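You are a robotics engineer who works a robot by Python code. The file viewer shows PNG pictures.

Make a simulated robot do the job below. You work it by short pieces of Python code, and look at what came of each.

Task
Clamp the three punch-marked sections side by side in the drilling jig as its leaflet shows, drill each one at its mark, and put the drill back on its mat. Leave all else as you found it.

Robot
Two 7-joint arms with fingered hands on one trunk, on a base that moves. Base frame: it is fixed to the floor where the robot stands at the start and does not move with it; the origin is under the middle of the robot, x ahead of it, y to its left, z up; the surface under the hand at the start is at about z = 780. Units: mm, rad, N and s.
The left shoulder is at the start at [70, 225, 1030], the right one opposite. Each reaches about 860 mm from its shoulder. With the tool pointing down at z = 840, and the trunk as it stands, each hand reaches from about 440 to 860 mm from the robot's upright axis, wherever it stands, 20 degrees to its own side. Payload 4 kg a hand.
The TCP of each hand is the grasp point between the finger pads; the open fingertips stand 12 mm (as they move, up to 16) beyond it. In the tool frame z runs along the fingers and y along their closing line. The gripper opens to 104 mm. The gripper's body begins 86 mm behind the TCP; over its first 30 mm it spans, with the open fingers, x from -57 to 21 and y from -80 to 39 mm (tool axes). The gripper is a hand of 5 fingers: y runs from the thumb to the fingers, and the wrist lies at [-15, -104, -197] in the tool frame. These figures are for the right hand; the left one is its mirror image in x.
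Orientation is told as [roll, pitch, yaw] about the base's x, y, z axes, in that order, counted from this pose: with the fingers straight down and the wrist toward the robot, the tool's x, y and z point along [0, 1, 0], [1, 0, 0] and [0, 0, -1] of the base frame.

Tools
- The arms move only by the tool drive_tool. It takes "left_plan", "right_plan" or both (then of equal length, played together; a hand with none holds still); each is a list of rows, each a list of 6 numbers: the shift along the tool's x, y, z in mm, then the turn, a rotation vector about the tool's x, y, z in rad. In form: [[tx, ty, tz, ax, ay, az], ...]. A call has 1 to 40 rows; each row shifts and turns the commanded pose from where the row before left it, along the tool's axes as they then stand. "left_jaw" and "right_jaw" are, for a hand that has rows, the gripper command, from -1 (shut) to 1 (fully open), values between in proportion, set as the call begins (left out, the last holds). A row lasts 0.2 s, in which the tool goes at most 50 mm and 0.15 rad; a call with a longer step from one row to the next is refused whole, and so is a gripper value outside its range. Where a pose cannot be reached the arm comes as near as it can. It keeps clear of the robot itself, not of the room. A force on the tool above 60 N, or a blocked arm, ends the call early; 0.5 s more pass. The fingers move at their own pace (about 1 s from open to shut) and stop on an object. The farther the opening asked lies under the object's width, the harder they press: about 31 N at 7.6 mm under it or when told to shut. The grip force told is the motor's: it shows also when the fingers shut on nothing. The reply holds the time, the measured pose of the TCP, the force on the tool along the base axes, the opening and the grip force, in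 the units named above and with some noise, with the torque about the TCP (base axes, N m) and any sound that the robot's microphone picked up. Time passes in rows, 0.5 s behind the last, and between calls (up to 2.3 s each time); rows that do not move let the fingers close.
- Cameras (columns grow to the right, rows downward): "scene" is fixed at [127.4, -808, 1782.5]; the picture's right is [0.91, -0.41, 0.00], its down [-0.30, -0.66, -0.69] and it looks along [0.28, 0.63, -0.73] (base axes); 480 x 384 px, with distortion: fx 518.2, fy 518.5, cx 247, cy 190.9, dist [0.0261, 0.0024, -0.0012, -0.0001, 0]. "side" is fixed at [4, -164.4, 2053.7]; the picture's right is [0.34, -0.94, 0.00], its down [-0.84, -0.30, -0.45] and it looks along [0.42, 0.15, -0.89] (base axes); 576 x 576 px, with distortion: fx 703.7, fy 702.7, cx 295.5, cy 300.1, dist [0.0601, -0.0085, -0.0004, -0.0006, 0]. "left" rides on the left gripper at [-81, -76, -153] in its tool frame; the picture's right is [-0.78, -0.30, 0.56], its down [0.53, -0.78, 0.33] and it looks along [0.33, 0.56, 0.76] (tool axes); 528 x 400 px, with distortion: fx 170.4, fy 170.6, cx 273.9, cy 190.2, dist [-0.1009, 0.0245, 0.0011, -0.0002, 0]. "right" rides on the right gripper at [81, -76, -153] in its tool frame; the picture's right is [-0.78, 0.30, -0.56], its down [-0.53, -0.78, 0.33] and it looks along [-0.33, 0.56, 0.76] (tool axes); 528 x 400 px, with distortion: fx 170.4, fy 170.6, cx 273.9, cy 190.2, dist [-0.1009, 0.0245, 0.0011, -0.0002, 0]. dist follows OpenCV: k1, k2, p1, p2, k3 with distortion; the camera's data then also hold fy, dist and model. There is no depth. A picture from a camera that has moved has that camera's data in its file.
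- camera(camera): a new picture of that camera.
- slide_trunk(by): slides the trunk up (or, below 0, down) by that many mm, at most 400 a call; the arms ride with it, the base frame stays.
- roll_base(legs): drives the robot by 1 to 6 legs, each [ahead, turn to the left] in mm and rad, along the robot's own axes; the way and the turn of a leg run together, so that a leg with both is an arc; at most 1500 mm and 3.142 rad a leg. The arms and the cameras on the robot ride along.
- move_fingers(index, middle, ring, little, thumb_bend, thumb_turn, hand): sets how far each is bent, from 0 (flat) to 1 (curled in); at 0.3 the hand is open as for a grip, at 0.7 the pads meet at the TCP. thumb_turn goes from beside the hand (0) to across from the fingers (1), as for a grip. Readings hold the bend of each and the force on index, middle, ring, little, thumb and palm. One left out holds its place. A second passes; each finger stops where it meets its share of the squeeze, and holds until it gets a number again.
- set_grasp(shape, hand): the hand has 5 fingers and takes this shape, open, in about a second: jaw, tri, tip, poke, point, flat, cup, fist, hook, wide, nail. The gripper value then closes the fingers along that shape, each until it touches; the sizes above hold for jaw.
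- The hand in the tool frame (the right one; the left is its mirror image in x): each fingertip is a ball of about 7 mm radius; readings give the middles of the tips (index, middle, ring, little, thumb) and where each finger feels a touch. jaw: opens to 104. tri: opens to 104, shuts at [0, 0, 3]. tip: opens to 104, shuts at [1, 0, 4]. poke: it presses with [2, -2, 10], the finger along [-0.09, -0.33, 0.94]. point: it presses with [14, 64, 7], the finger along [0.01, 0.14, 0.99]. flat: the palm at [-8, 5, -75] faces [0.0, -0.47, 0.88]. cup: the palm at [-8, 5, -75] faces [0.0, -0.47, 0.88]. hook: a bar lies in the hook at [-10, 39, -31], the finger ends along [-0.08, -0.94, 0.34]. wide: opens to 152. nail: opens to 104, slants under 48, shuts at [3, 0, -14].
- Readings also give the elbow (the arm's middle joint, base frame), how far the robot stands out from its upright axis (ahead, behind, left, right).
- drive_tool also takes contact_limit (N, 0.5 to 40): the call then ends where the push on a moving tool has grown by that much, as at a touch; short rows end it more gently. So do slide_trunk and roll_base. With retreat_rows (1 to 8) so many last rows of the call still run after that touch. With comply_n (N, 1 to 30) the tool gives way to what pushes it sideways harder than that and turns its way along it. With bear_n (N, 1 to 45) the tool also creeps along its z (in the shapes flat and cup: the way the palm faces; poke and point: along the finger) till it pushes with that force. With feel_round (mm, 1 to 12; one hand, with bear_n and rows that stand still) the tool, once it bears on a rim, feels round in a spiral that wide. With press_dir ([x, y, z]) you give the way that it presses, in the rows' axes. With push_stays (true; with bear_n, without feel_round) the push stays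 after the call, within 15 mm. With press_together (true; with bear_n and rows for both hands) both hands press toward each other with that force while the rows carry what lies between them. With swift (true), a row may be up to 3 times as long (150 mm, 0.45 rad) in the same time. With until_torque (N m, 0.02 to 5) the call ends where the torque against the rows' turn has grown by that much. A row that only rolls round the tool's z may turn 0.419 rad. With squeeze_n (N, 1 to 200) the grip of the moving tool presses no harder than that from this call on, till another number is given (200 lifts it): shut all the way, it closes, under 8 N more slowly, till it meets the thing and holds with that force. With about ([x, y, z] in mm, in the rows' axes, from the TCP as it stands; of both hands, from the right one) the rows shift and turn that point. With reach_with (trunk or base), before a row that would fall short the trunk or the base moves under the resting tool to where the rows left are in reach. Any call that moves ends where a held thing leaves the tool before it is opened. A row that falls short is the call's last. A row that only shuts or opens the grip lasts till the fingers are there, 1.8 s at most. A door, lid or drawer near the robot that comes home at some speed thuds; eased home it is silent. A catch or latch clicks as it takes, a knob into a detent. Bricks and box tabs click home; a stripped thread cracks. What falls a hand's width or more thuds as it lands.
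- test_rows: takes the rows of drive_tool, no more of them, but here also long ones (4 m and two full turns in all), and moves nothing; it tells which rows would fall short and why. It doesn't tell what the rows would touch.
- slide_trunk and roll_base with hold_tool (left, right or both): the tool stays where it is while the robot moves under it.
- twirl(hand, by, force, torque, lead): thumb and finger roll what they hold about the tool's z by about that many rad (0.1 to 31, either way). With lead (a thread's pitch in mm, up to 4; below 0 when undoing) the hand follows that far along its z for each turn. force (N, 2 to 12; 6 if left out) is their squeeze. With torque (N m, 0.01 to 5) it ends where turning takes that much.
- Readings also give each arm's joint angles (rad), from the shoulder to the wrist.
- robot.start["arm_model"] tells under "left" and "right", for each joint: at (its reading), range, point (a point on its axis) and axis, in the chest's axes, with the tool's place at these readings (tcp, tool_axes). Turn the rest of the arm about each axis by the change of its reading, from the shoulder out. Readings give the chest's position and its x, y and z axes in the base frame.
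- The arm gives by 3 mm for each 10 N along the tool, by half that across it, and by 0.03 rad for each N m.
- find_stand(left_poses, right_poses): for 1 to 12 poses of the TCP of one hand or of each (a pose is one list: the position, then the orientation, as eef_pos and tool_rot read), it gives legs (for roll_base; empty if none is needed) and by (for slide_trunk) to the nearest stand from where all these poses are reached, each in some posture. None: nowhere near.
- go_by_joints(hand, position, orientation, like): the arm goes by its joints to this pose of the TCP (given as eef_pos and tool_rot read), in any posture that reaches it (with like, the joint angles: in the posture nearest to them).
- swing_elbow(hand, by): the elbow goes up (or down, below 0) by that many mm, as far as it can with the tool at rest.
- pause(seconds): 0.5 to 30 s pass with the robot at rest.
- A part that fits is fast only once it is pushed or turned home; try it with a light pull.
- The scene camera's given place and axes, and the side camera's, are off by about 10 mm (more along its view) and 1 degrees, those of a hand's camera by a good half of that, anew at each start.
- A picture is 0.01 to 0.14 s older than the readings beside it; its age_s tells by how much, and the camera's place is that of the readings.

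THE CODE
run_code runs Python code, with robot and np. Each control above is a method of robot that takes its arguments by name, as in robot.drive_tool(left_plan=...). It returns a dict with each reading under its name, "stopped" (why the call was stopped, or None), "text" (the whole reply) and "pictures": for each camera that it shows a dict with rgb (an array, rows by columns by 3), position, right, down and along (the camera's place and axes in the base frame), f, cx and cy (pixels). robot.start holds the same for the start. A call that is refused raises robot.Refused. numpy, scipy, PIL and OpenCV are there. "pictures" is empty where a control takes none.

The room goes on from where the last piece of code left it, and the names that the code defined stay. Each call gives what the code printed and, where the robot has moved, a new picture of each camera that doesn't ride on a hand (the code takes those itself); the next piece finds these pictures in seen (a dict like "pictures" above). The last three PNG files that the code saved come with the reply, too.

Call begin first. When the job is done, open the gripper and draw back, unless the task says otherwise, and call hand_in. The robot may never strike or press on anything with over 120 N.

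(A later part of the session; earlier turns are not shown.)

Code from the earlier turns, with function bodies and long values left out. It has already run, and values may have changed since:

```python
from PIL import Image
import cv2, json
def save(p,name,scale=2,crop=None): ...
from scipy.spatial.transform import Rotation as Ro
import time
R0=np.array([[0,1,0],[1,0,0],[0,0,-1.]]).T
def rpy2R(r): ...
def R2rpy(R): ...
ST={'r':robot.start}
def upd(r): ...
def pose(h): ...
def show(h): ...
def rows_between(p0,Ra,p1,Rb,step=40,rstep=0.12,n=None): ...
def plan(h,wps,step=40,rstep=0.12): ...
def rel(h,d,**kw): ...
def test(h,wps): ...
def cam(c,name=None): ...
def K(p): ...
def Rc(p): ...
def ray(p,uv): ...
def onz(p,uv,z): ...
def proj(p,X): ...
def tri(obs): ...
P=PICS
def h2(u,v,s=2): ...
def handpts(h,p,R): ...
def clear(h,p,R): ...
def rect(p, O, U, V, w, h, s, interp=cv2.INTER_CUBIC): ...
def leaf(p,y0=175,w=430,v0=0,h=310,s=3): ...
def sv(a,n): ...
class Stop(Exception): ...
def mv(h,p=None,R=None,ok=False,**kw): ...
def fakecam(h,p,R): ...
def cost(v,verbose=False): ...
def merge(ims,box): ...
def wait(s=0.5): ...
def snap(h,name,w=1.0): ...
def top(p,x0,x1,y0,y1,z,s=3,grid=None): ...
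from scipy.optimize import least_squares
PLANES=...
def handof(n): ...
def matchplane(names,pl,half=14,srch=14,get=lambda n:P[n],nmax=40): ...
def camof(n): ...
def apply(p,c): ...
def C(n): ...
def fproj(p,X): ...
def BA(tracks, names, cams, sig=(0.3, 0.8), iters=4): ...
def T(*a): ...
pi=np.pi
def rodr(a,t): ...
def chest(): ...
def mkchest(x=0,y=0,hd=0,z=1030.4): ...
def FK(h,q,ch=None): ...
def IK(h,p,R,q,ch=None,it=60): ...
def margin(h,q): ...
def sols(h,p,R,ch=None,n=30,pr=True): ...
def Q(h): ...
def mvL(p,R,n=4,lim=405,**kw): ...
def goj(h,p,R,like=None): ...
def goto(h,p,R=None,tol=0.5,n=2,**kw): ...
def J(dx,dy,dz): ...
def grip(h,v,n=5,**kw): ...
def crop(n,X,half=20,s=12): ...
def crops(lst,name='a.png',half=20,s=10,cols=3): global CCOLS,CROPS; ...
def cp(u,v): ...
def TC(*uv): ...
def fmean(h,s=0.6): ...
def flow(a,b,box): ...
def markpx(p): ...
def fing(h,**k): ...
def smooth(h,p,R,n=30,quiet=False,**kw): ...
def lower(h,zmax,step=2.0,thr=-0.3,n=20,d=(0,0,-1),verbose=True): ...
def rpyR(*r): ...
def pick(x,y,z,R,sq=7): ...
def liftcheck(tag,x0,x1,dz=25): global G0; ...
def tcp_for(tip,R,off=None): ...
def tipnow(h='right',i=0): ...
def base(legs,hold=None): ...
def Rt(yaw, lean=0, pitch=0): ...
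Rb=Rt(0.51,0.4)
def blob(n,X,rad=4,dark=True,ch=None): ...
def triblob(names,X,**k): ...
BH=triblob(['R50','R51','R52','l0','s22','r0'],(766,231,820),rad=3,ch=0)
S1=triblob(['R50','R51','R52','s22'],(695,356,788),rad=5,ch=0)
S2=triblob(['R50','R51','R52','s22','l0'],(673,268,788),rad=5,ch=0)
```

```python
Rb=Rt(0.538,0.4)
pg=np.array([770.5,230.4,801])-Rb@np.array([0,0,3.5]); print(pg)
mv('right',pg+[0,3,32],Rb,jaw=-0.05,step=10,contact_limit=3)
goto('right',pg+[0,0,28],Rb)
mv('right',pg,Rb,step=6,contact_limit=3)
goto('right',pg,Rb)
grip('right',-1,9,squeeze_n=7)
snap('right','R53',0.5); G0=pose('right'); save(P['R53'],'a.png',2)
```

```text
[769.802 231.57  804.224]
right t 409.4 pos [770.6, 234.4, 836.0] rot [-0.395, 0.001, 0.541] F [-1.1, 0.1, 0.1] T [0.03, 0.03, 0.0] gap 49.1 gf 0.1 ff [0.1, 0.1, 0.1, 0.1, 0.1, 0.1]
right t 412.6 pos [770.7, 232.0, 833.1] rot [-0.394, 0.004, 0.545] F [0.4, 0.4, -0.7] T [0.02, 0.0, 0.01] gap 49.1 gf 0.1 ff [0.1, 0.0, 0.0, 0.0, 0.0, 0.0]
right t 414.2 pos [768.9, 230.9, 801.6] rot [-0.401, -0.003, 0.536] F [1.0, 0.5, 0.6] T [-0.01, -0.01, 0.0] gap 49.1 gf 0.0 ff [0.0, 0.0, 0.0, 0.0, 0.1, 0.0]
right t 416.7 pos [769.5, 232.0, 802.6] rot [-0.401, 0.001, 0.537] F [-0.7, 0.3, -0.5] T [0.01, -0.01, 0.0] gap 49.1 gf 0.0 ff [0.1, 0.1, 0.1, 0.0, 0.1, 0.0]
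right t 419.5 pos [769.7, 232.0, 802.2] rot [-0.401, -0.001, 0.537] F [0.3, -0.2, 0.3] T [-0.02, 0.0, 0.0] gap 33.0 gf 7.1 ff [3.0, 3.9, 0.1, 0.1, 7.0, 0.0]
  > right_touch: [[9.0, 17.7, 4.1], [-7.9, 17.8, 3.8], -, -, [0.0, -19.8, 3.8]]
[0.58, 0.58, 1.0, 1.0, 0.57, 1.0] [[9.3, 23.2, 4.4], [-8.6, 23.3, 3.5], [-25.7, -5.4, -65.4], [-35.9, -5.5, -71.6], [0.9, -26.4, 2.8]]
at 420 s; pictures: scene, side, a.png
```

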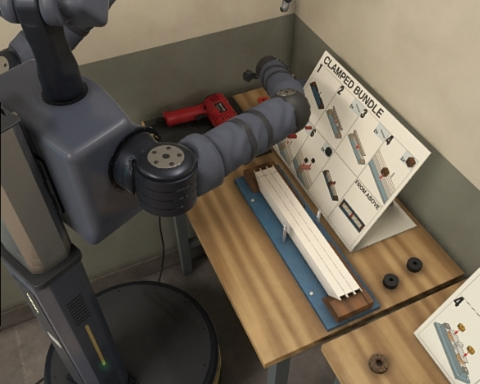

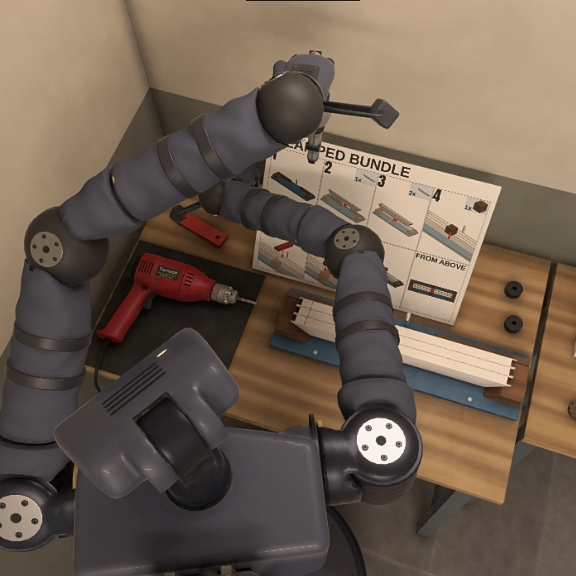

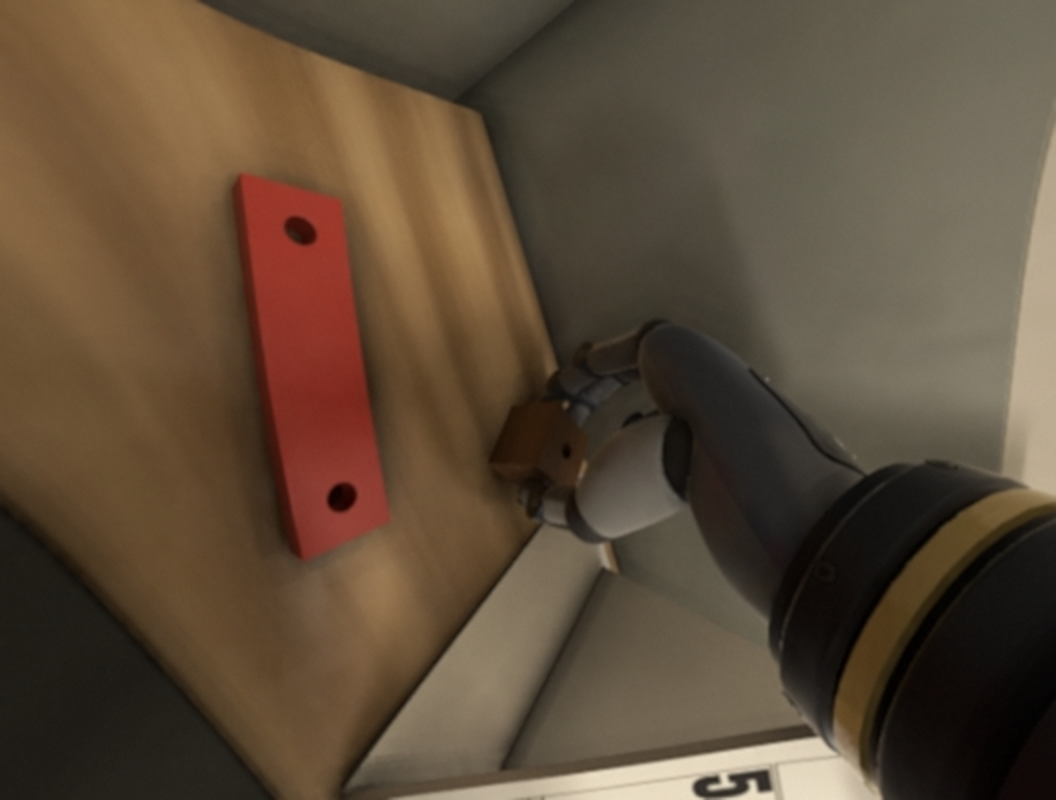

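```python
uvh=blob('R53',(770.5,230.4,813.5),rad=3,ch=0); Hw=onz(C('R53'),uvh,813.5); print(uvh,Hw)
Ht=G0[1].T@(Hw-G0[0]); upT=G0[1].T@np.array([0,0,1.]); print(Ht,upT)
smooth('right',(755,245,850),None,8); smooth('right',(670,250,920),None,10); smooth('right',(580,100,950),Rt(0.8,0.4),14); smooth('right',(560,-40,940),Rt(1.1,0.4),14)
base([[0,-0.25]],'both'); base([[0,-0.2]],'both')
snap('right','R54'); p,R=pose('right'); print(blob('R54',p+R@Ht,rad=3,ch=0))
test('right',[((506,-157,900),Rt(pi/2+0.018,0.4)),((506,-157,816),None)])
```

```text
[282.652 225.319] [769.514 227.509 813.5  ]
[-7.956 -2.498 -8.903] [-0.39   0.001 -0.921]
right t 421.9 pos [755.4, 244.8, 850.1] rot [-0.392, 0.003, 0.537] F [0.6, 1.5, -0.3] T [0.02, -0.03, -0.02] gap 33.0 gf 6.9 ff [3.0, 3.9, 0.0, 0.0, 6.9, 0.0]
  > right_touch: [[8.7, 17.8, 4.1], [-7.4, 18.6, 4.3], -, -, [-0.1, -20.3, 3.0]]
right t 424.3 pos [671.0, 251.7, 920.4] rot [-0.393, 0.001, 0.535] F [0.4, -0.3, -0.8] T [-0.01, 0.0, 0.0] gap 32.7 gf 7.0 ff [3.7, 3.2, 0.0, 0.1, 6.8, 0.1]
  > right_touch: [[9.2, 17.8, 4.0], [-9.4, 16.6, 2.9], -, -, [0.6, -20.2, 2.7]]
right t 427.5 pos [579.1, 99.1, 949.9] rot [-0.4, 0.001, 0.804] F [0.9, 0.1, -0.5] T [0.01, -0.01, 0.01] gap 32.7 gf 7.4 ff [3.4, 3.3, 0.0, 0.1, 6.8, 0.0]
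  > right_touch: [[9.1, 18.3, 4.5], [-9.8, 16.9, 3.8], -, -, [1.5, -20.2, 2.4]]
right t 430.1 pos [566.3, 0.8, 940.2] rot [-0.403, 0.004, 1.01] F [0.4, 0.0, -0.7] T [0.0, 0.02, -0.02] gap 32.4 gf 6.9 ff [3.4, 3.7, 0.0, 0.0, 6.9, 0.0]
  > right_touch: [[7.7, 16.9, 3.7], [-9.7, 18.7, 4.0], -, -, [-0.7, -20.7, 3.2]]
  > right hand out of reach, approached as far as the arm can: row 10 (row 10: joint 4 at its end (1 is at the shoulder); short by 15.0 mm and 0.035 rad)
[90.1, 0.9, 0.198] [89.5, 0.5, 1127.3] Lelbow [373.1, 281.7, 1328.0] Relbow [492.2, -359.7, 1176.8] [629.8, 39.4, 1292.5] [566.9, -0.5, 939.6]
[89.5, -2.8, 0.001] [90.9, 0.0, 1125.8] Lelbow [414.3, 297.7, 1324.1] Relbow [456.8, -361.3, 1179.3] [628.9, 41.3, 1293.2] [568.1, 1.1, 938.8]
[282.761 225.204]
every row is in reach
right fingertips at the last pose, as now bent (base frame): [[497.0, -136.0, 810.0], [514.0, -136.0, 816.0], [502.0, -162.0, 887.0], [511.0, -163.0, 897.0], [506.0, -184.0, 814.0]]
at 437 s; pictures: scene, side
```

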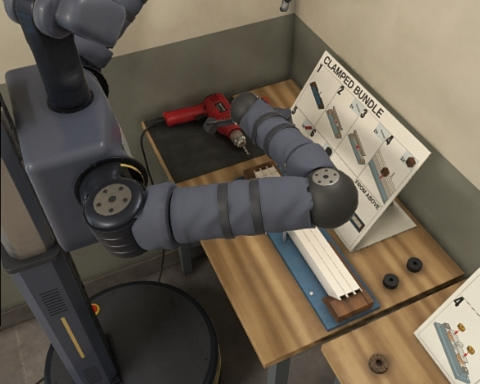

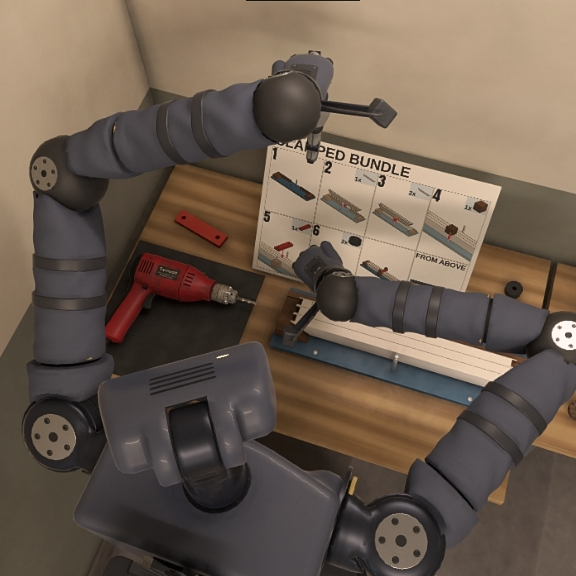

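```python
Rq=Rt(pi/2+0.018,0.4)
smooth('right',(530,-110,920),Rq,14); snap('right','R55')
goto('right',(503,-155,895),Rq,step=15); snap('right','R56'); P['s23']=cam('side'); snap('left','L10',0); P['c23']=cam('scene')
PLANES['tab2']=((850,440,790.),(0,-1,0),(-1,0,0),330,240,2)
names=['l0','l2','l3','lf3','L0','L1','L2','L3','L4','L9','L10','s1','s22','c1','r1','r2','r3','R0','R1','R2','R3','R23','R48','R50','R51','R52','R53','R54','R55','R56']
t0=time.time()
tr=sum([matchplane(names,pl,get=C,srch=10,nmax=12) for pl in ('leaf','jig','tab','tab2','mat')],[]); print(len(tr),time.time()-t0)
save(P['R56'],'a.png',2)
```

```text
right t 441.1 pos [527.8, -110.7, 921.1] rot [-0.402, -0.002, 1.594] F [-0.6, 0.3, -0.4] T [-0.02, 0.01, -0.02] gap 30.5 gf 7.3 ff [3.7, 3.2, 0.1, 0.0, 6.8, 0.1]
  > right_touch: [[8.9, 17.7, 4.3], [-8.9, 17.2, 5.9], -, -, [0.0, -21.1, 3.4]]
right t 445.6 pos [502.8, -156.6, 896.4] rot [-0.398, 0.006, 1.592] F [0.8, -0.4, 0.0] T [-0.05, -0.01, 0.03] gap 30.5 gf 6.9 ff [3.8, 3.2, 0.0, 0.0, 7.1, 0.1]
  > right_touch: [[8.7, 16.9, 3.0], [-9.1, 16.6, 4.3], -, -, [0.9, -20.9, 3.1]]
524 55.529194593429565
at 447 s; pictures: scene, side, a.png
```

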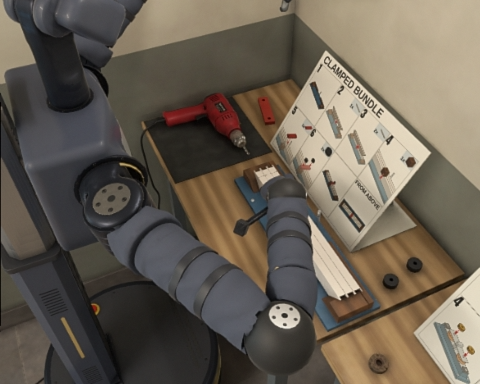

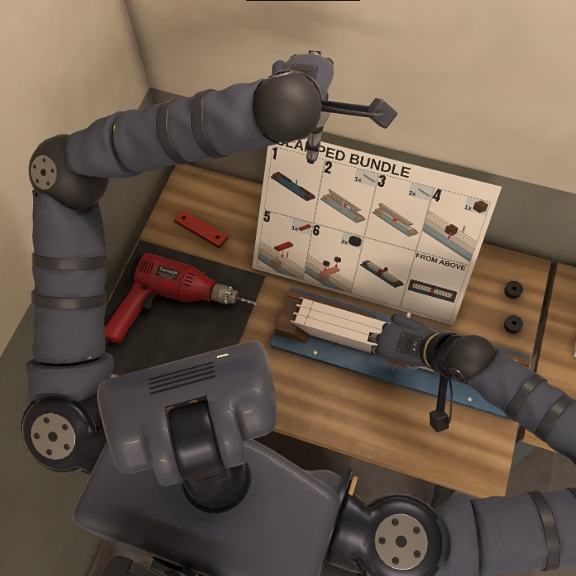

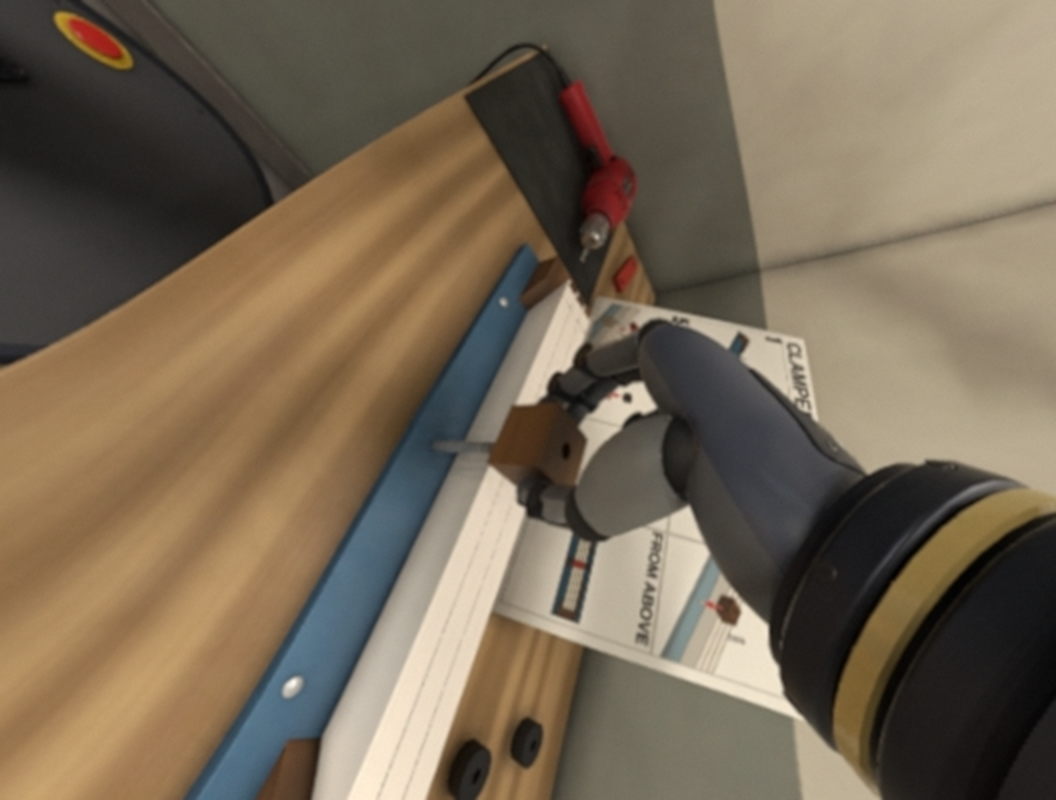

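```python
t0=time.time(); X=BA(tr,names,['left','right','side','scene'],iters=3); print(time.time()-t0)
```

```text
left [ 6.811  3.064 -4.374  3.254  1.15   1.621] +- [0.326 0.293 0.364 0.695 0.621 0.582]
right [-0.692 -2.491 -0.962 -5.558  0.438  1.301] +- [0.325 0.234 0.343 0.573 0.531 0.522]
side [ -4.859  -0.396   5.148  -5.255 -10.695  11.87 ] +- [2.092 3.125 0.874 2.33  1.6   0.882]
scene [ -5.956  -5.41    3.069 -18.331  -5.145  -2.753] +- [3.188 2.524 1.818 1.966 2.453 1.72 ]
l0 34 med 0.25 [-0.1 -0.1  0.2  0.3 -0.1 -0.1]
l2 101 med 0.1 [-0.2 -0.2  0.2 -0.3 -0.1 -0.7]
l3 84 med 0.12 [-0.4  0.9  0.2 -1.1 -1.4  0.2]
lf3 112 med 0.19 [-0.2 -0.7 -0.2 -0.1  0.1 -1.1]
L0 196 med 0.06 [ 0.6  0.  -0.4  0.2  1.6  0.5]
L1 184 med 0.1 [-0.  -0.2 -0.3  0.9 -0.2  0.7]
L2 146 med 0.07 [0.1 0.3 0.3 0.2 0.9 0.5]
L3 90 med 0.16 [ 0.4 -0.4  0.   0.7  0.2 -1.1]
L4 185 med 0.09 [-0.1  0.2 -0.  -0.5  0.1  0.3]
L9 181 med 0.13 [-0.   0.   0.2  0.  -0.7 -0.6]
L10 187 med 0.12 [-0.1  0.2 -0.1 -0.3 -0.3  1.4]
s1 230 med 0.06 [-0.   0.  -0.1 -0.  -0.   0. ]
s22 226 med 0.06 [ 0.  -0.   0.1 -0.  -0.   0. ]
c1 159 med 0.07 [-0.  -0.   0.  -0.1 -0.  -0. ]
r1 191 med 0.15 [ 0.3  0.3 -0.2 -0.3  0.2  0.7]
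r2 186 med 0.13 [-0.1 -0.4 -0.4  1.1 -0.5  0. ]
r3 75 med 0.15 [ 0.3 -0.2 -0.1  0.6  0.4  1.1]
R0 162 med 0.17 [ 0.5 -0.2 -0.1  0.6  1.1 -0.2]
R1 141 med 0.12 [-0.3  0.2 -0.  -0.2 -0.8  0.6]
R2 87 med 0.19 [ 0.1  0.3 -0.  -0.4  0.7 -0. ]
R3 39 med 0.04 [-0.  -0.  -0.1  0.1 -0.1 -0.2]
R23 94 med 0.14 [-0.4  0.4  0.2 -1.2 -0.9 -0.7]
R48 147 med 0.11 [-0.3  0.   0.1 -0.4 -1.1 -0.5]
R50 76 med 0.18 [ 0.5 -0.1  0.2  0.4  1.6 -0.1]
R51 23 med 0.29 [ 0.1  0.5  0.  -0.9  0.2 -0.4]
R52 19 med 0.16 [-0.2 -0.1 -0.2  0.1 -0.4  0.1]
R53 15 med 0.14 [-0.1 -0.4  0.1  0.3 -0.   0.2]
R54 109 med 0.18 [-0.1 -0.1  0.6  0.4 -0.3 -0.6]
R55 95 med 0.1 [-0.1  0.2 -0.1 -0.2 -0.3 -0.7]
R56 82 med 0.1 [-0.1 -0.2  0.  -0.1  0.2  0.6]
64.29439926147461
at 447 s; pictures: none, as the robot has not moved
```

```python
def overlay(n,segs,Xc,half=45,s=10,gain=1.0):
    p=C(n); u,v=proj(p,Xc)[0]; u0=int(round(u))-half; v0=int(round(v))-half
    im=np.array(Image.fromarray(p['rgb']).crop((u0,v0,u0+2*half,v0+2*half)).resize((2*half*s,2*half*s),Image.BICUBIC)); im=np.clip(im*gain,0,255).astype(np.uint8)
    for a,b,*c in segs:
        q=(proj(p,np.linspace(a,b,6))-[u0,v0]+.5)*s-.5; cv2.polylines(im,[q.round().astype(np.int32)],False,c[0] if c else (0,255,0),1)
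    OV[n]=(u0,v0,s); return im
OV={}
def boxsegs(c,R,a,b,h):
    cs=[c+R@np.array([x*a/2,y*b/2,z]) for z in(0,-h) for x,y in((1,1),(-1,1),(-1,-1),(1,-1))]
    return [(cs[i],cs[(i+1)%4]) for i in range(4)]+[(cs[4+i],cs[4+(i+1)%4]) for i in range(4)]+[(cs[i],cs[i+4]) for i in range(4)]
def studfit():
    F=triblob(['L1','L3','L0','lf5','L4'][:4]+['r2','R3'],(505.7,-157,857),rad=2,dark=False)
p,R=P['R56']['tcp']; Hc=p+R@Ht; print(Hc)
Rblk=R@G0[1].T@Ro.from_euler('z',0.538).as_matrix()
FS=np.array([505.5,-157,858]); RS=np.array([595.5,-155.3,858])
segs=boxsegs(Hc,Rblk,36,36,34)+[(FS,FS-[0,0,66],(255,0,0))]
sv(overlay('R56',segs,Hc-[0,0,40],half=48,gain=1.5),'a.png'); sv(overlay('c23',segs,Hc-[0,0,40],half=30,s=14,gain=1.5),'b.png')
```

```text
[ 506.939 -158.639  907.906]
at 447 s; pictures: a.png, b.png
```

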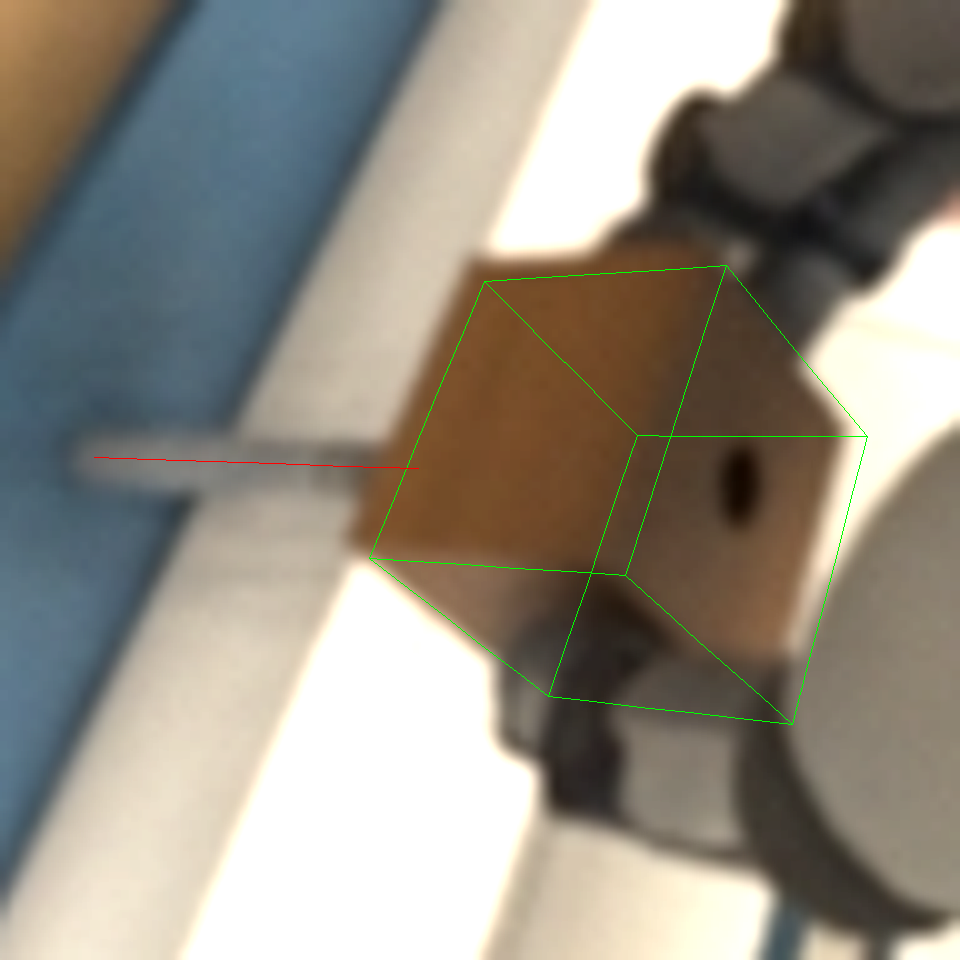

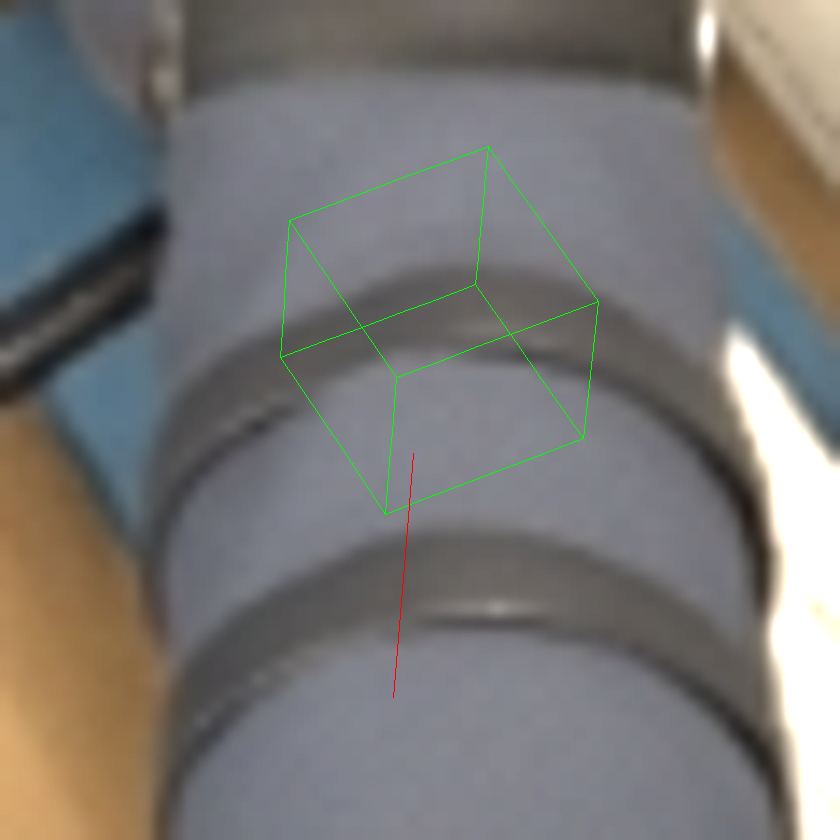

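```python
def ovpx(n,u,v): u0,v0,s=OV[n]; return np.array([u0+(u+.5)/s-.5,v0+(v+.5)/s-.5])
obs={'bnl':ovpx('R56',351,546),'bfl':ovpx('R56',472,262),'tfl':ovpx('R56',700,243),'tfr':ovpx('R56',845,437),'hole':ovpx('R56',740,485)}
def corners(v):
    x,y,yaw,h,a=v; Rz=Ro.from_euler('z',yaw).as_matrix(); c=np.array([x,y,780.])
    return {k:c+Rz@np.array(o) for k,o in dict(bnl=(-a/2,a/2,0),bfl=(a/2,a/2,0),tfl=(a/2,a/2,h),tfr=(a/2,-a/2,h),hole=(0,0,h)).items()}
o=least_squares(lambda v:np.concatenate([proj(C('R53'),corners(v)[k])[0]-obs[k] for k in obs]),[770,229,0.54,34,36]); print(o.x,o.fun)
def tcp_of(n):
    # the tool pose that belongs to a hand picture, from the camera's given place
    p=P[n]; h=handof(n); M=MOUNT[h]; u,_,vt=np.linalg.svd(Rc(p)); R=u@vt@M[1].T; return np.array(p['position'])-R@M[0],R
MOUNT={}
for h in('left','right'):
    ns=[n for n in P if P[n] is not None and P[n].get('hand')==h]
    ts=np.array([P[n]['tcp'][1].T@(P[n]['position']-P[n]['tcp'][0]) for n in ns]); Rm=Ro.from_matrix([P[n]['tcp'][1].T@Rc(P[n]) for n in ns])
    MOUNT[h]=(np.median(ts,0),Rm.mean().as_matrix()); print(h,len(ns),MOUNT[h][0],ts.std(0),((Rm*Rm.mean().inv()).magnitude()).mean())
for n in('R53','R56'): print(P[n]['tcp'][0],tcp_of(n)[0])
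```

```text
[769.595 227.572   0.51   32.57   37.632] [-0.276 -0.147  0.301  0.042  0.27   0.312  0.352 -0.567 -0.582  0.305]
left 11 [ -82.151  -75.94  -152.848] [0.862 0.812 0.627] 0.0014759564199304685
right 59 [  80.991  -76.871 -153.34 ] [0.814 1.107 1.014] 0.0022916511575370425
[769.7 232.1 802.2] [768.705 231.112 804.749]
[ 503.  -156.3  896.6] [ 502.761 -156.983  896.937]
at 447 s; pictures: none, as the robot has not moved
```

```python
for i in range(5):
    snap('right','Rt',0.5); print(P['Rt']['tcp'][0],tcp_of('Rt')[0],np.array(P['Rt']['position']))
pc,Rcc=tcp_of('R53'); Ht=Rcc.T@(np.array([769.6,227.6,813])-pc); Hb=Rcc.T@(np.array([769.6,227.6,780])-pc); upT=Rcc.T@[0,0,1.]; yT=Rcc.T@[np.cos(0.52),np.sin(0.52),0]
pc,Rcc=tcp_of('Rt'); print('top',pc+Rcc@Ht,'bottom',pc+Rcc@Hb,Rcc@yT)
for n in ['R%d'%i for i in range(0,57)]:
    if n in P and 'tcp' in P[n]: print(n,(tcp_of(n)[0]-P[n]['tcp'][0]).round(1),end='; ')
```

```text
[ 503.  -156.3  896.6] [ 502.76  -156.99   896.931] [ 370.1 -236.3 1006.9]
[ 503.  -156.3  896.6] [ 502.763 -156.894  896.931] [ 370.1 -236.2 1006.9]
[ 503.  -156.3  896.6] [ 502.768 -156.998  896.935] [ 370.1 -236.3 1006.9]
[ 503.  -156.3  896.6] [ 502.763 -156.994  896.931] [ 370.1 -236.3 1006.9]
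[ 503.  -156.3  896.6] [ 502.763 -156.894  896.931] [ 370.1 -236.2 1006.9]
top [ 506.272 -157.787  905.183] bottom [ 506.226 -158.007  872.184] [-0.006  1.    -0.007]
R0 [-1.3 -0.4 -2. ]; R1 [0.4 1.2 0.2]; R2 [-0.5 -0.3 -0.8]; R3 [ 1.3 -0.6  0.2]; R4 [ 1.3 -0.5  0.2]; R5 [-1.8 -0.7 -0.9]; R6 [-1.9 -0.7 -0.8]; R7 [-0.9 -1.6  0.7]; R8 [-1.8 -0.8 -0.7]; R9 [-1.5 -0.6 -1.3]; R10 [ 0.2 -0.3 -1.2]; R11 [ 0.2 -0.3 -1.2]; R12 [ 0.  -0.  -1.5]; R13 [-1.1 -0.1 -0.7]; R14 [-1.6  0.   0.8]; R15 [-1.6  0.1  0.8]; R16 [-1.6  0.1  0.8]; R17 [ 1.1 -0.5  0.1]; R18 [-2.5 -0.   0.9]; R19 [ 0.3 -1.1  0.8]; R20 [-0.3  0.2  1.5]; R21 [ 1.   0.2 -0.2]; R22 [-0.1 -0.4  0.1]; R23 [ 0.9 -0.9  1.4]; R24 [ 0.  -0.3 -0.7]; R26 [ 0.2 -1.2  0.5]; R27 [-0.5 -0.8 -0.2]; R28 [-0.5 -0.8 -0.2]; R29 [-0.6  0.5  1.8]; R30 [-0.7 -0.4 -1.5]; R31 [-0.7 -0.4 -1.5]; R32 [ 1.  -0.4 -0.5]; R33 [ 0.6  0.6 -0.5]; R34 [-2.1 -2.7 -1.2]; R36 [0.1 0.6 0.8]; R37 [0.7 0.1 0.2]; R38 [ 0.5 -1.   0.7]; R39 [-1.9 -0.4 -1. ]; R40 [-0.6 -0.4 -1.1]; R41 [-0.6 -1.1 -1.9]; R43 [ 1.2 -0.7 -1.1]; R44 [-0.8 -0.  -0.7]; R45 [-1.1 -0.7 -0.2]; R46 [ 1.3 -0.9  1. ]; R47 [ 0.4  0.  -1.2]; R48 [-1.5 -1.1  1.8]; R50 [-1.7  0.2  0.1]; R51 [-0.   0.5 -0.6]; R52 [ 0.8 -0.9  0.3]; R53 [-1.  -1.   2.5]; R54 [-2.2 -1.1  1.6]; R55 [-1.   0.4 -0.8]; R56 [-0.2 -0.7  0.3];
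at 449 s; pictures: scene, side
```

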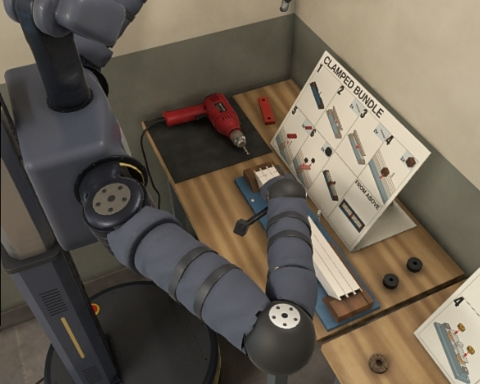

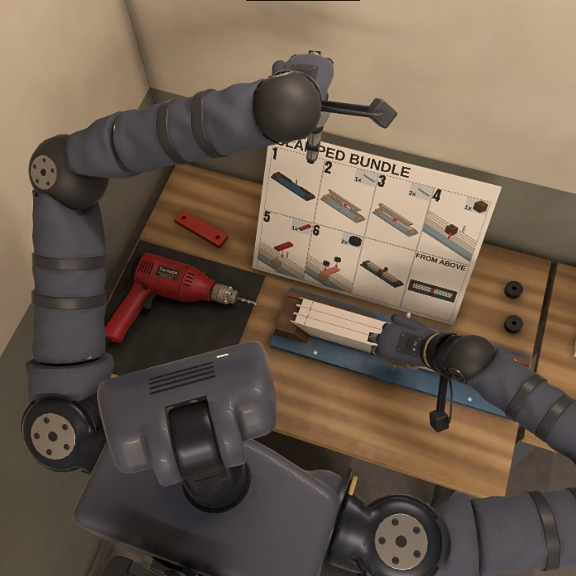

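```python
def tpose(h):
    P['Rtmp' if h=='right' else 'Ltmp']=cam(h); return tcp_of('Rtmp' if h=='right' else 'Ltmp')
def pm(h,p,R=None,step=5,rstep=0.05,ok=False,**kw):
    p0,Ra=tpose(h); Rb_=Ra if R is None else R
    rows=rows_between(p0,Ra,np.array(p,float),Rb_,step,rstep)
    r=upd(robot.drive_tool(**{h+'_plan':rows},**kw))
    if r['stopped'] and not ok: raise Stop(r['stopped'])
    return r
def prec(h,p,R,n=3,tol=0.3,pr=True,**kw):
    for i in range(n):
        pm(h,p,R,**kw); wait(0.8); pp,RR=tpose(h); e=pp-p; a=Ro.from_matrix(RR@R.T).as_rotvec()
        if pr: print('err',e,a*1000)
        if np.linalg.norm(e)<tol and np.linalg.norm(a)<0.003: break
    return pp,RR
print('stud');
for X_ in (FS,RS): triblob(['L0','L1','L4','L9','s1','s22'],X_,rad=2,dark=False)
Rq=Ro.from_euler('z',0.012).as_matrix()@Rcc
FS=np.array([505.7,-157,858])
prec('right',FS+[0,0,5]-Rq@Hb,Rq)
snap('right','R57',0); pc,Rcc=tcp_of('R57')
segs=boxsegs(pc+Rcc@Ht,Rcc@tcp_of('R53')[1].T@Ro.from_euler('z',0.52).as_matrix(),37,37,33)+[(FS,FS-[0,0,66],(255,0,0))]
sv(overlay('R57',segs,pc-[0,0,30],half=48,gain=1.3),'a.png')
```

```text
stud
[nan nan nan] [(nan, nan), (nan, nan), (nan, nan), (nan, nan), (nan, nan), (nan, nan)]
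[ 593.8 -156.   857.7] [(0.7, 0.0), (1.0, 0.9), (-0.1, 0.5), (-0.2, 0.0), (0.3, -1.1), (0.2, -0.5)]
err [-0.541 -0.741  0.476] [-0.411 -1.712 -2.401]
err [ 0.413  0.1   -0.596] [-0.969 -0.745 -3.138]
err [ 0.43   0.091 -0.582] [-0.996 -0.871 -3.183]
at 453 s; pictures: scene, side, a.png
```

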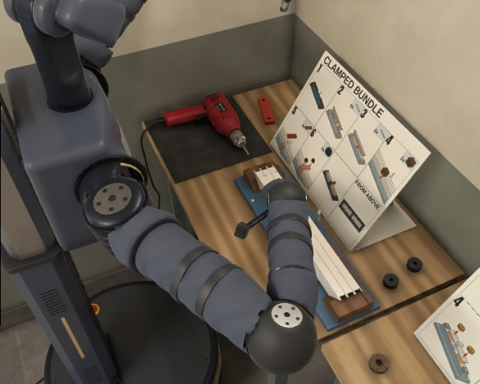

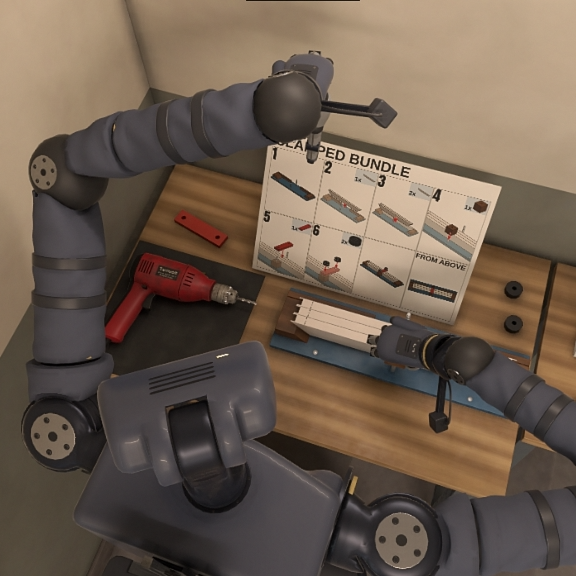

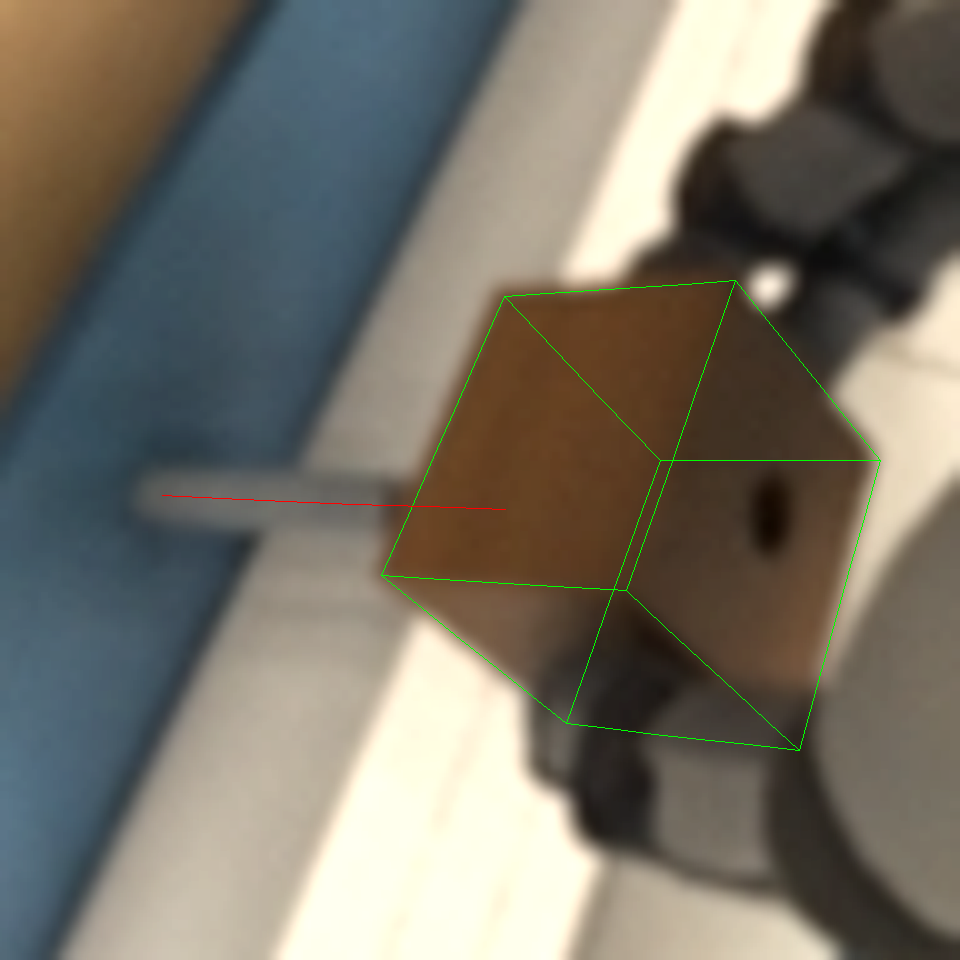

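```python
pt=FS-Rq@Hb
r=pm('right',pt+[0,0,-10],Rq,step=1.5,contact_limit=2.5,ok=True); show('right'); pc,Rcc=tpose('right'); print('bottom',pc+Rcc@Hb,fmean('right'))
snap('right','R58',0)
segs=boxsegs(pc+Rcc@Ht,Rcc@tcp_of('R53')[1].T@Ro.from_euler('z',0.52).as_matrix(),37,37,33)+[(FS,FS-[0,0,66],(255,0,0))]
sv(overlay('R58',segs,pc-[0,0,30],half=48,gain=1.3),'a.png')
```

```text
STOPPED: stopped in row 4 (right hand): the force on the tool changed by as much as was asked; the commanded pose now lies on the row's line, as far along as the tool got
right t 454.5 pos [502.7, -154.4, 885.8] rot [-0.396, 0.002, 1.607] F [0.4, -0.1, 0.8] T [-0.05, -0.03, 0.0] gap 30.5 gf 6.7 ff [3.7, 3.3, 0.0, 0.1, 7.1, 0.0]
  > right_touch: [[8.9, 17.0, 3.8], [-8.7, 17.1, 4.5], -, -, [1.1, -21.0, 3.3]]
bottom [ 507.096 -156.866  859.567] [-0.15 -0.1   0.89]
at 455 s; pictures: scene, side, a.png
```

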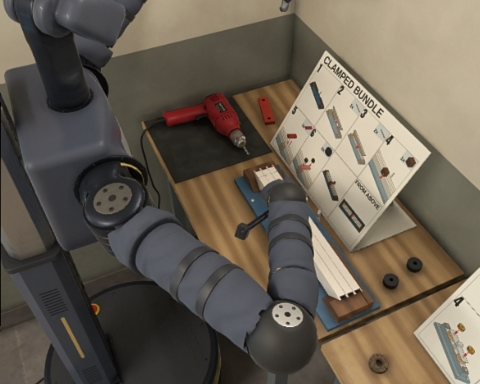

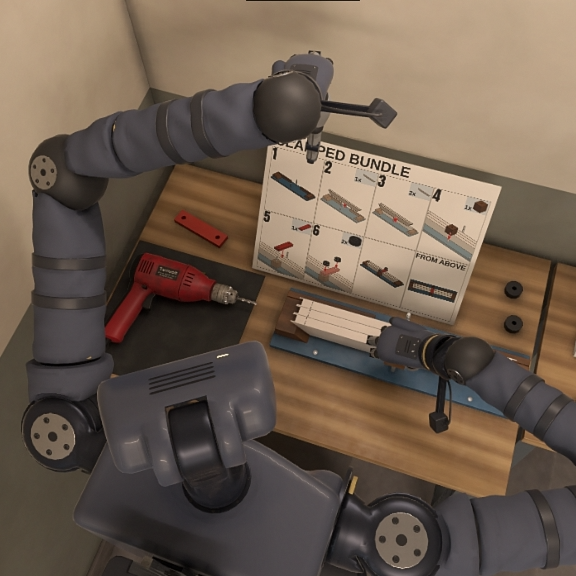

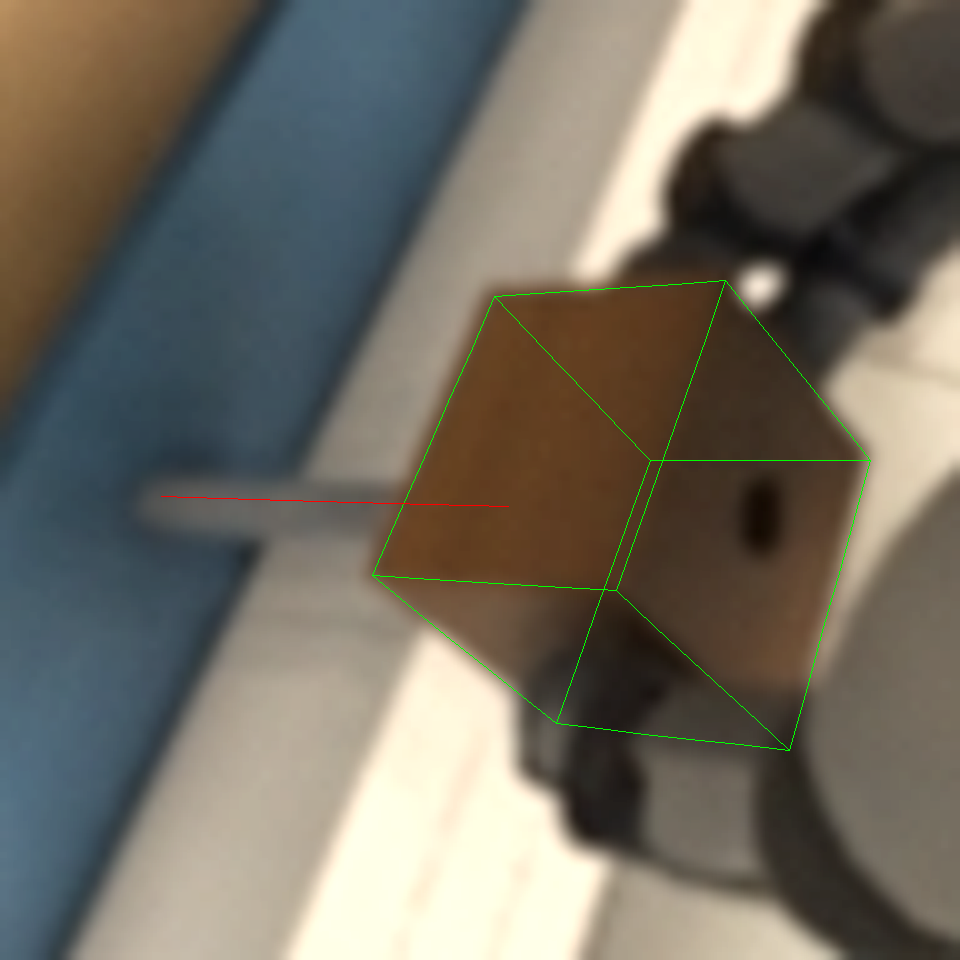

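```python
def rw(h,ds,**kw):
    # relative world-frame steps, orientation kept
    R=pose(h)[1]; r=upd(robot.drive_tool(**{h+'_plan':[[float(x) for x in R.T@np.array(d,float)]+[0,0,0] for d in ds]},**kw)); return r
rw('right',[(0,0,3),(-0.8,-1.2,0),(0,0,0)])
r=rw('right',[(0,0,-1.2)]*12,contact_limit=2.5); show('right'); pc,Rcc=tpose('right'); print('bottom',pc+Rcc@Hb,fmean('right'))
snap('right','R58',0)
segs=boxsegs(pc+Rcc@Ht,Rcc@tcp_of('R53')[1].T@Ro.from_euler('z',0.52).as_matrix(),37,37,33)+[(FS,FS-[0,0,66],(255,0,0))]
sv(overlay('R58',segs,pc-[0,0,30],half=48,gain=1.3),'a.png')
```

```text
STOPPED: stopped in row 5 (right hand): the force on the tool changed by as much as was asked; the commanded pose now lies on the row's line, as far along as the tool got
right t 457.4 pos [501.7, -155.9, 884.5] rot [-0.396, 0.002, 1.607] F [-0.3, -0.5, 1.1] T [0.0, 0.01, -0.01] gap 30.9 gf 7.2 ff [3.7, 3.5, 0.0, 0.0, 7.3, 0.0]
  > right_touch: [[9.7, 17.0, 4.5], [-9.1, 17.0, 4.6], -, -, [-0.2, -21.3, 3.1]]
bottom [ 505.359 -156.687  860.658] [0.18 0.24 0.85]
at 458 s; pictures: scene, side, a.png
```

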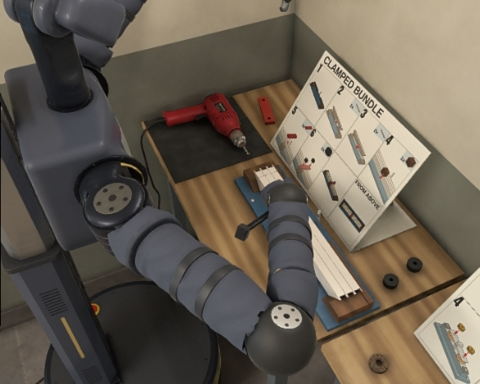

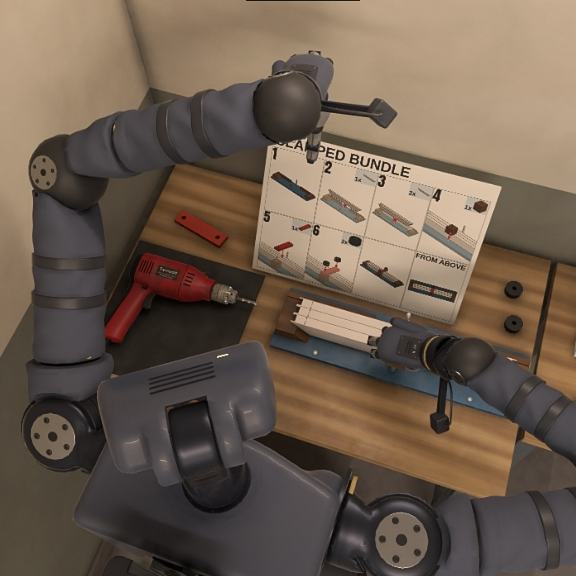

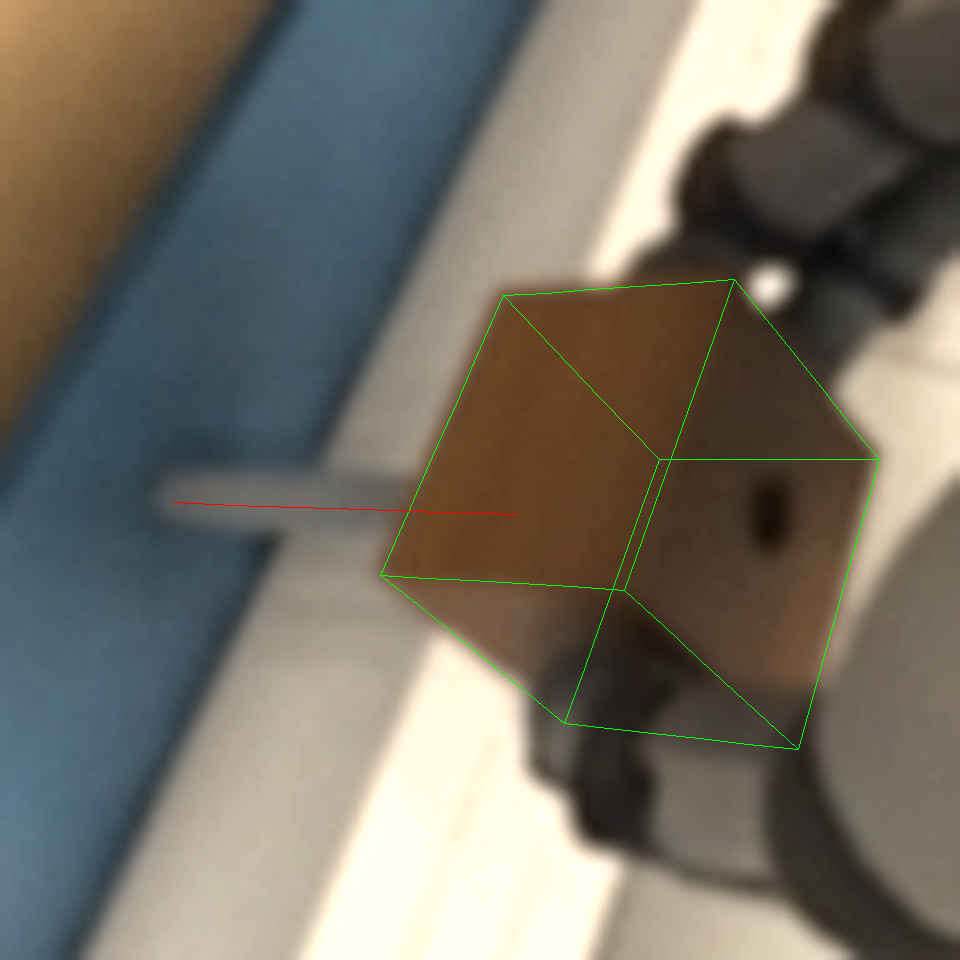

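```python
def tryspots(h,offs,up=3,down=10,lim=2.5,step=1.2):
    last=np.zeros(2)
    for o in offs:
        o=np.array(o,float); d=o-last; last=o
        rw(h,[(0,0,up),(d[0],d[1],0),(0,0,0)]); z0=pose(h)[0][2]
        r=robot.drive_tool(**{h+'_plan':[[float(x) for x in pose(h)[1].T@np.array([0,0,-step])]+[0,0,0]]*int((up+down)/step)},contact_limit=lim); ST['r']=r
        pp=pose(h)[0]; print(o,pp,'sank %.1f'%(z0-up-pp[2]),r[h+'_force'],'stopped' if r['stopped'] else 'free')
        if not r['stopped'] or z0-up-pp[2]>3.5: return True
    return False
print(tryspots('right',[(2.0,1.0),(3.5,1.9),(-1.5,-0.9),(-3,-1.8)]))
snap('right','R58',0.5); pc,Rcc=tcp_of('R58'); print('bottom',pc+Rcc@Hb)
segs=boxsegs(pc+Rcc@Ht,Rcc@tcp_of('R53')[1].T@Ro.from_euler('z',0.52).as_matrix(),37,37,33)+[(FS,FS-[0,0,66],(255,0,0))]
sv(overlay('R58',segs,pc-[0,0,30],half=48,gain=1.3),'a.png')
```

```text
[2. 1.] [ 504.7 -156.5  875.8] sank 9.5 [-0.1, 0.7, 0.0] free
True
bottom [ 508.414 -158.201  851.343]
at 462 s; pictures: scene, side, a.png
```

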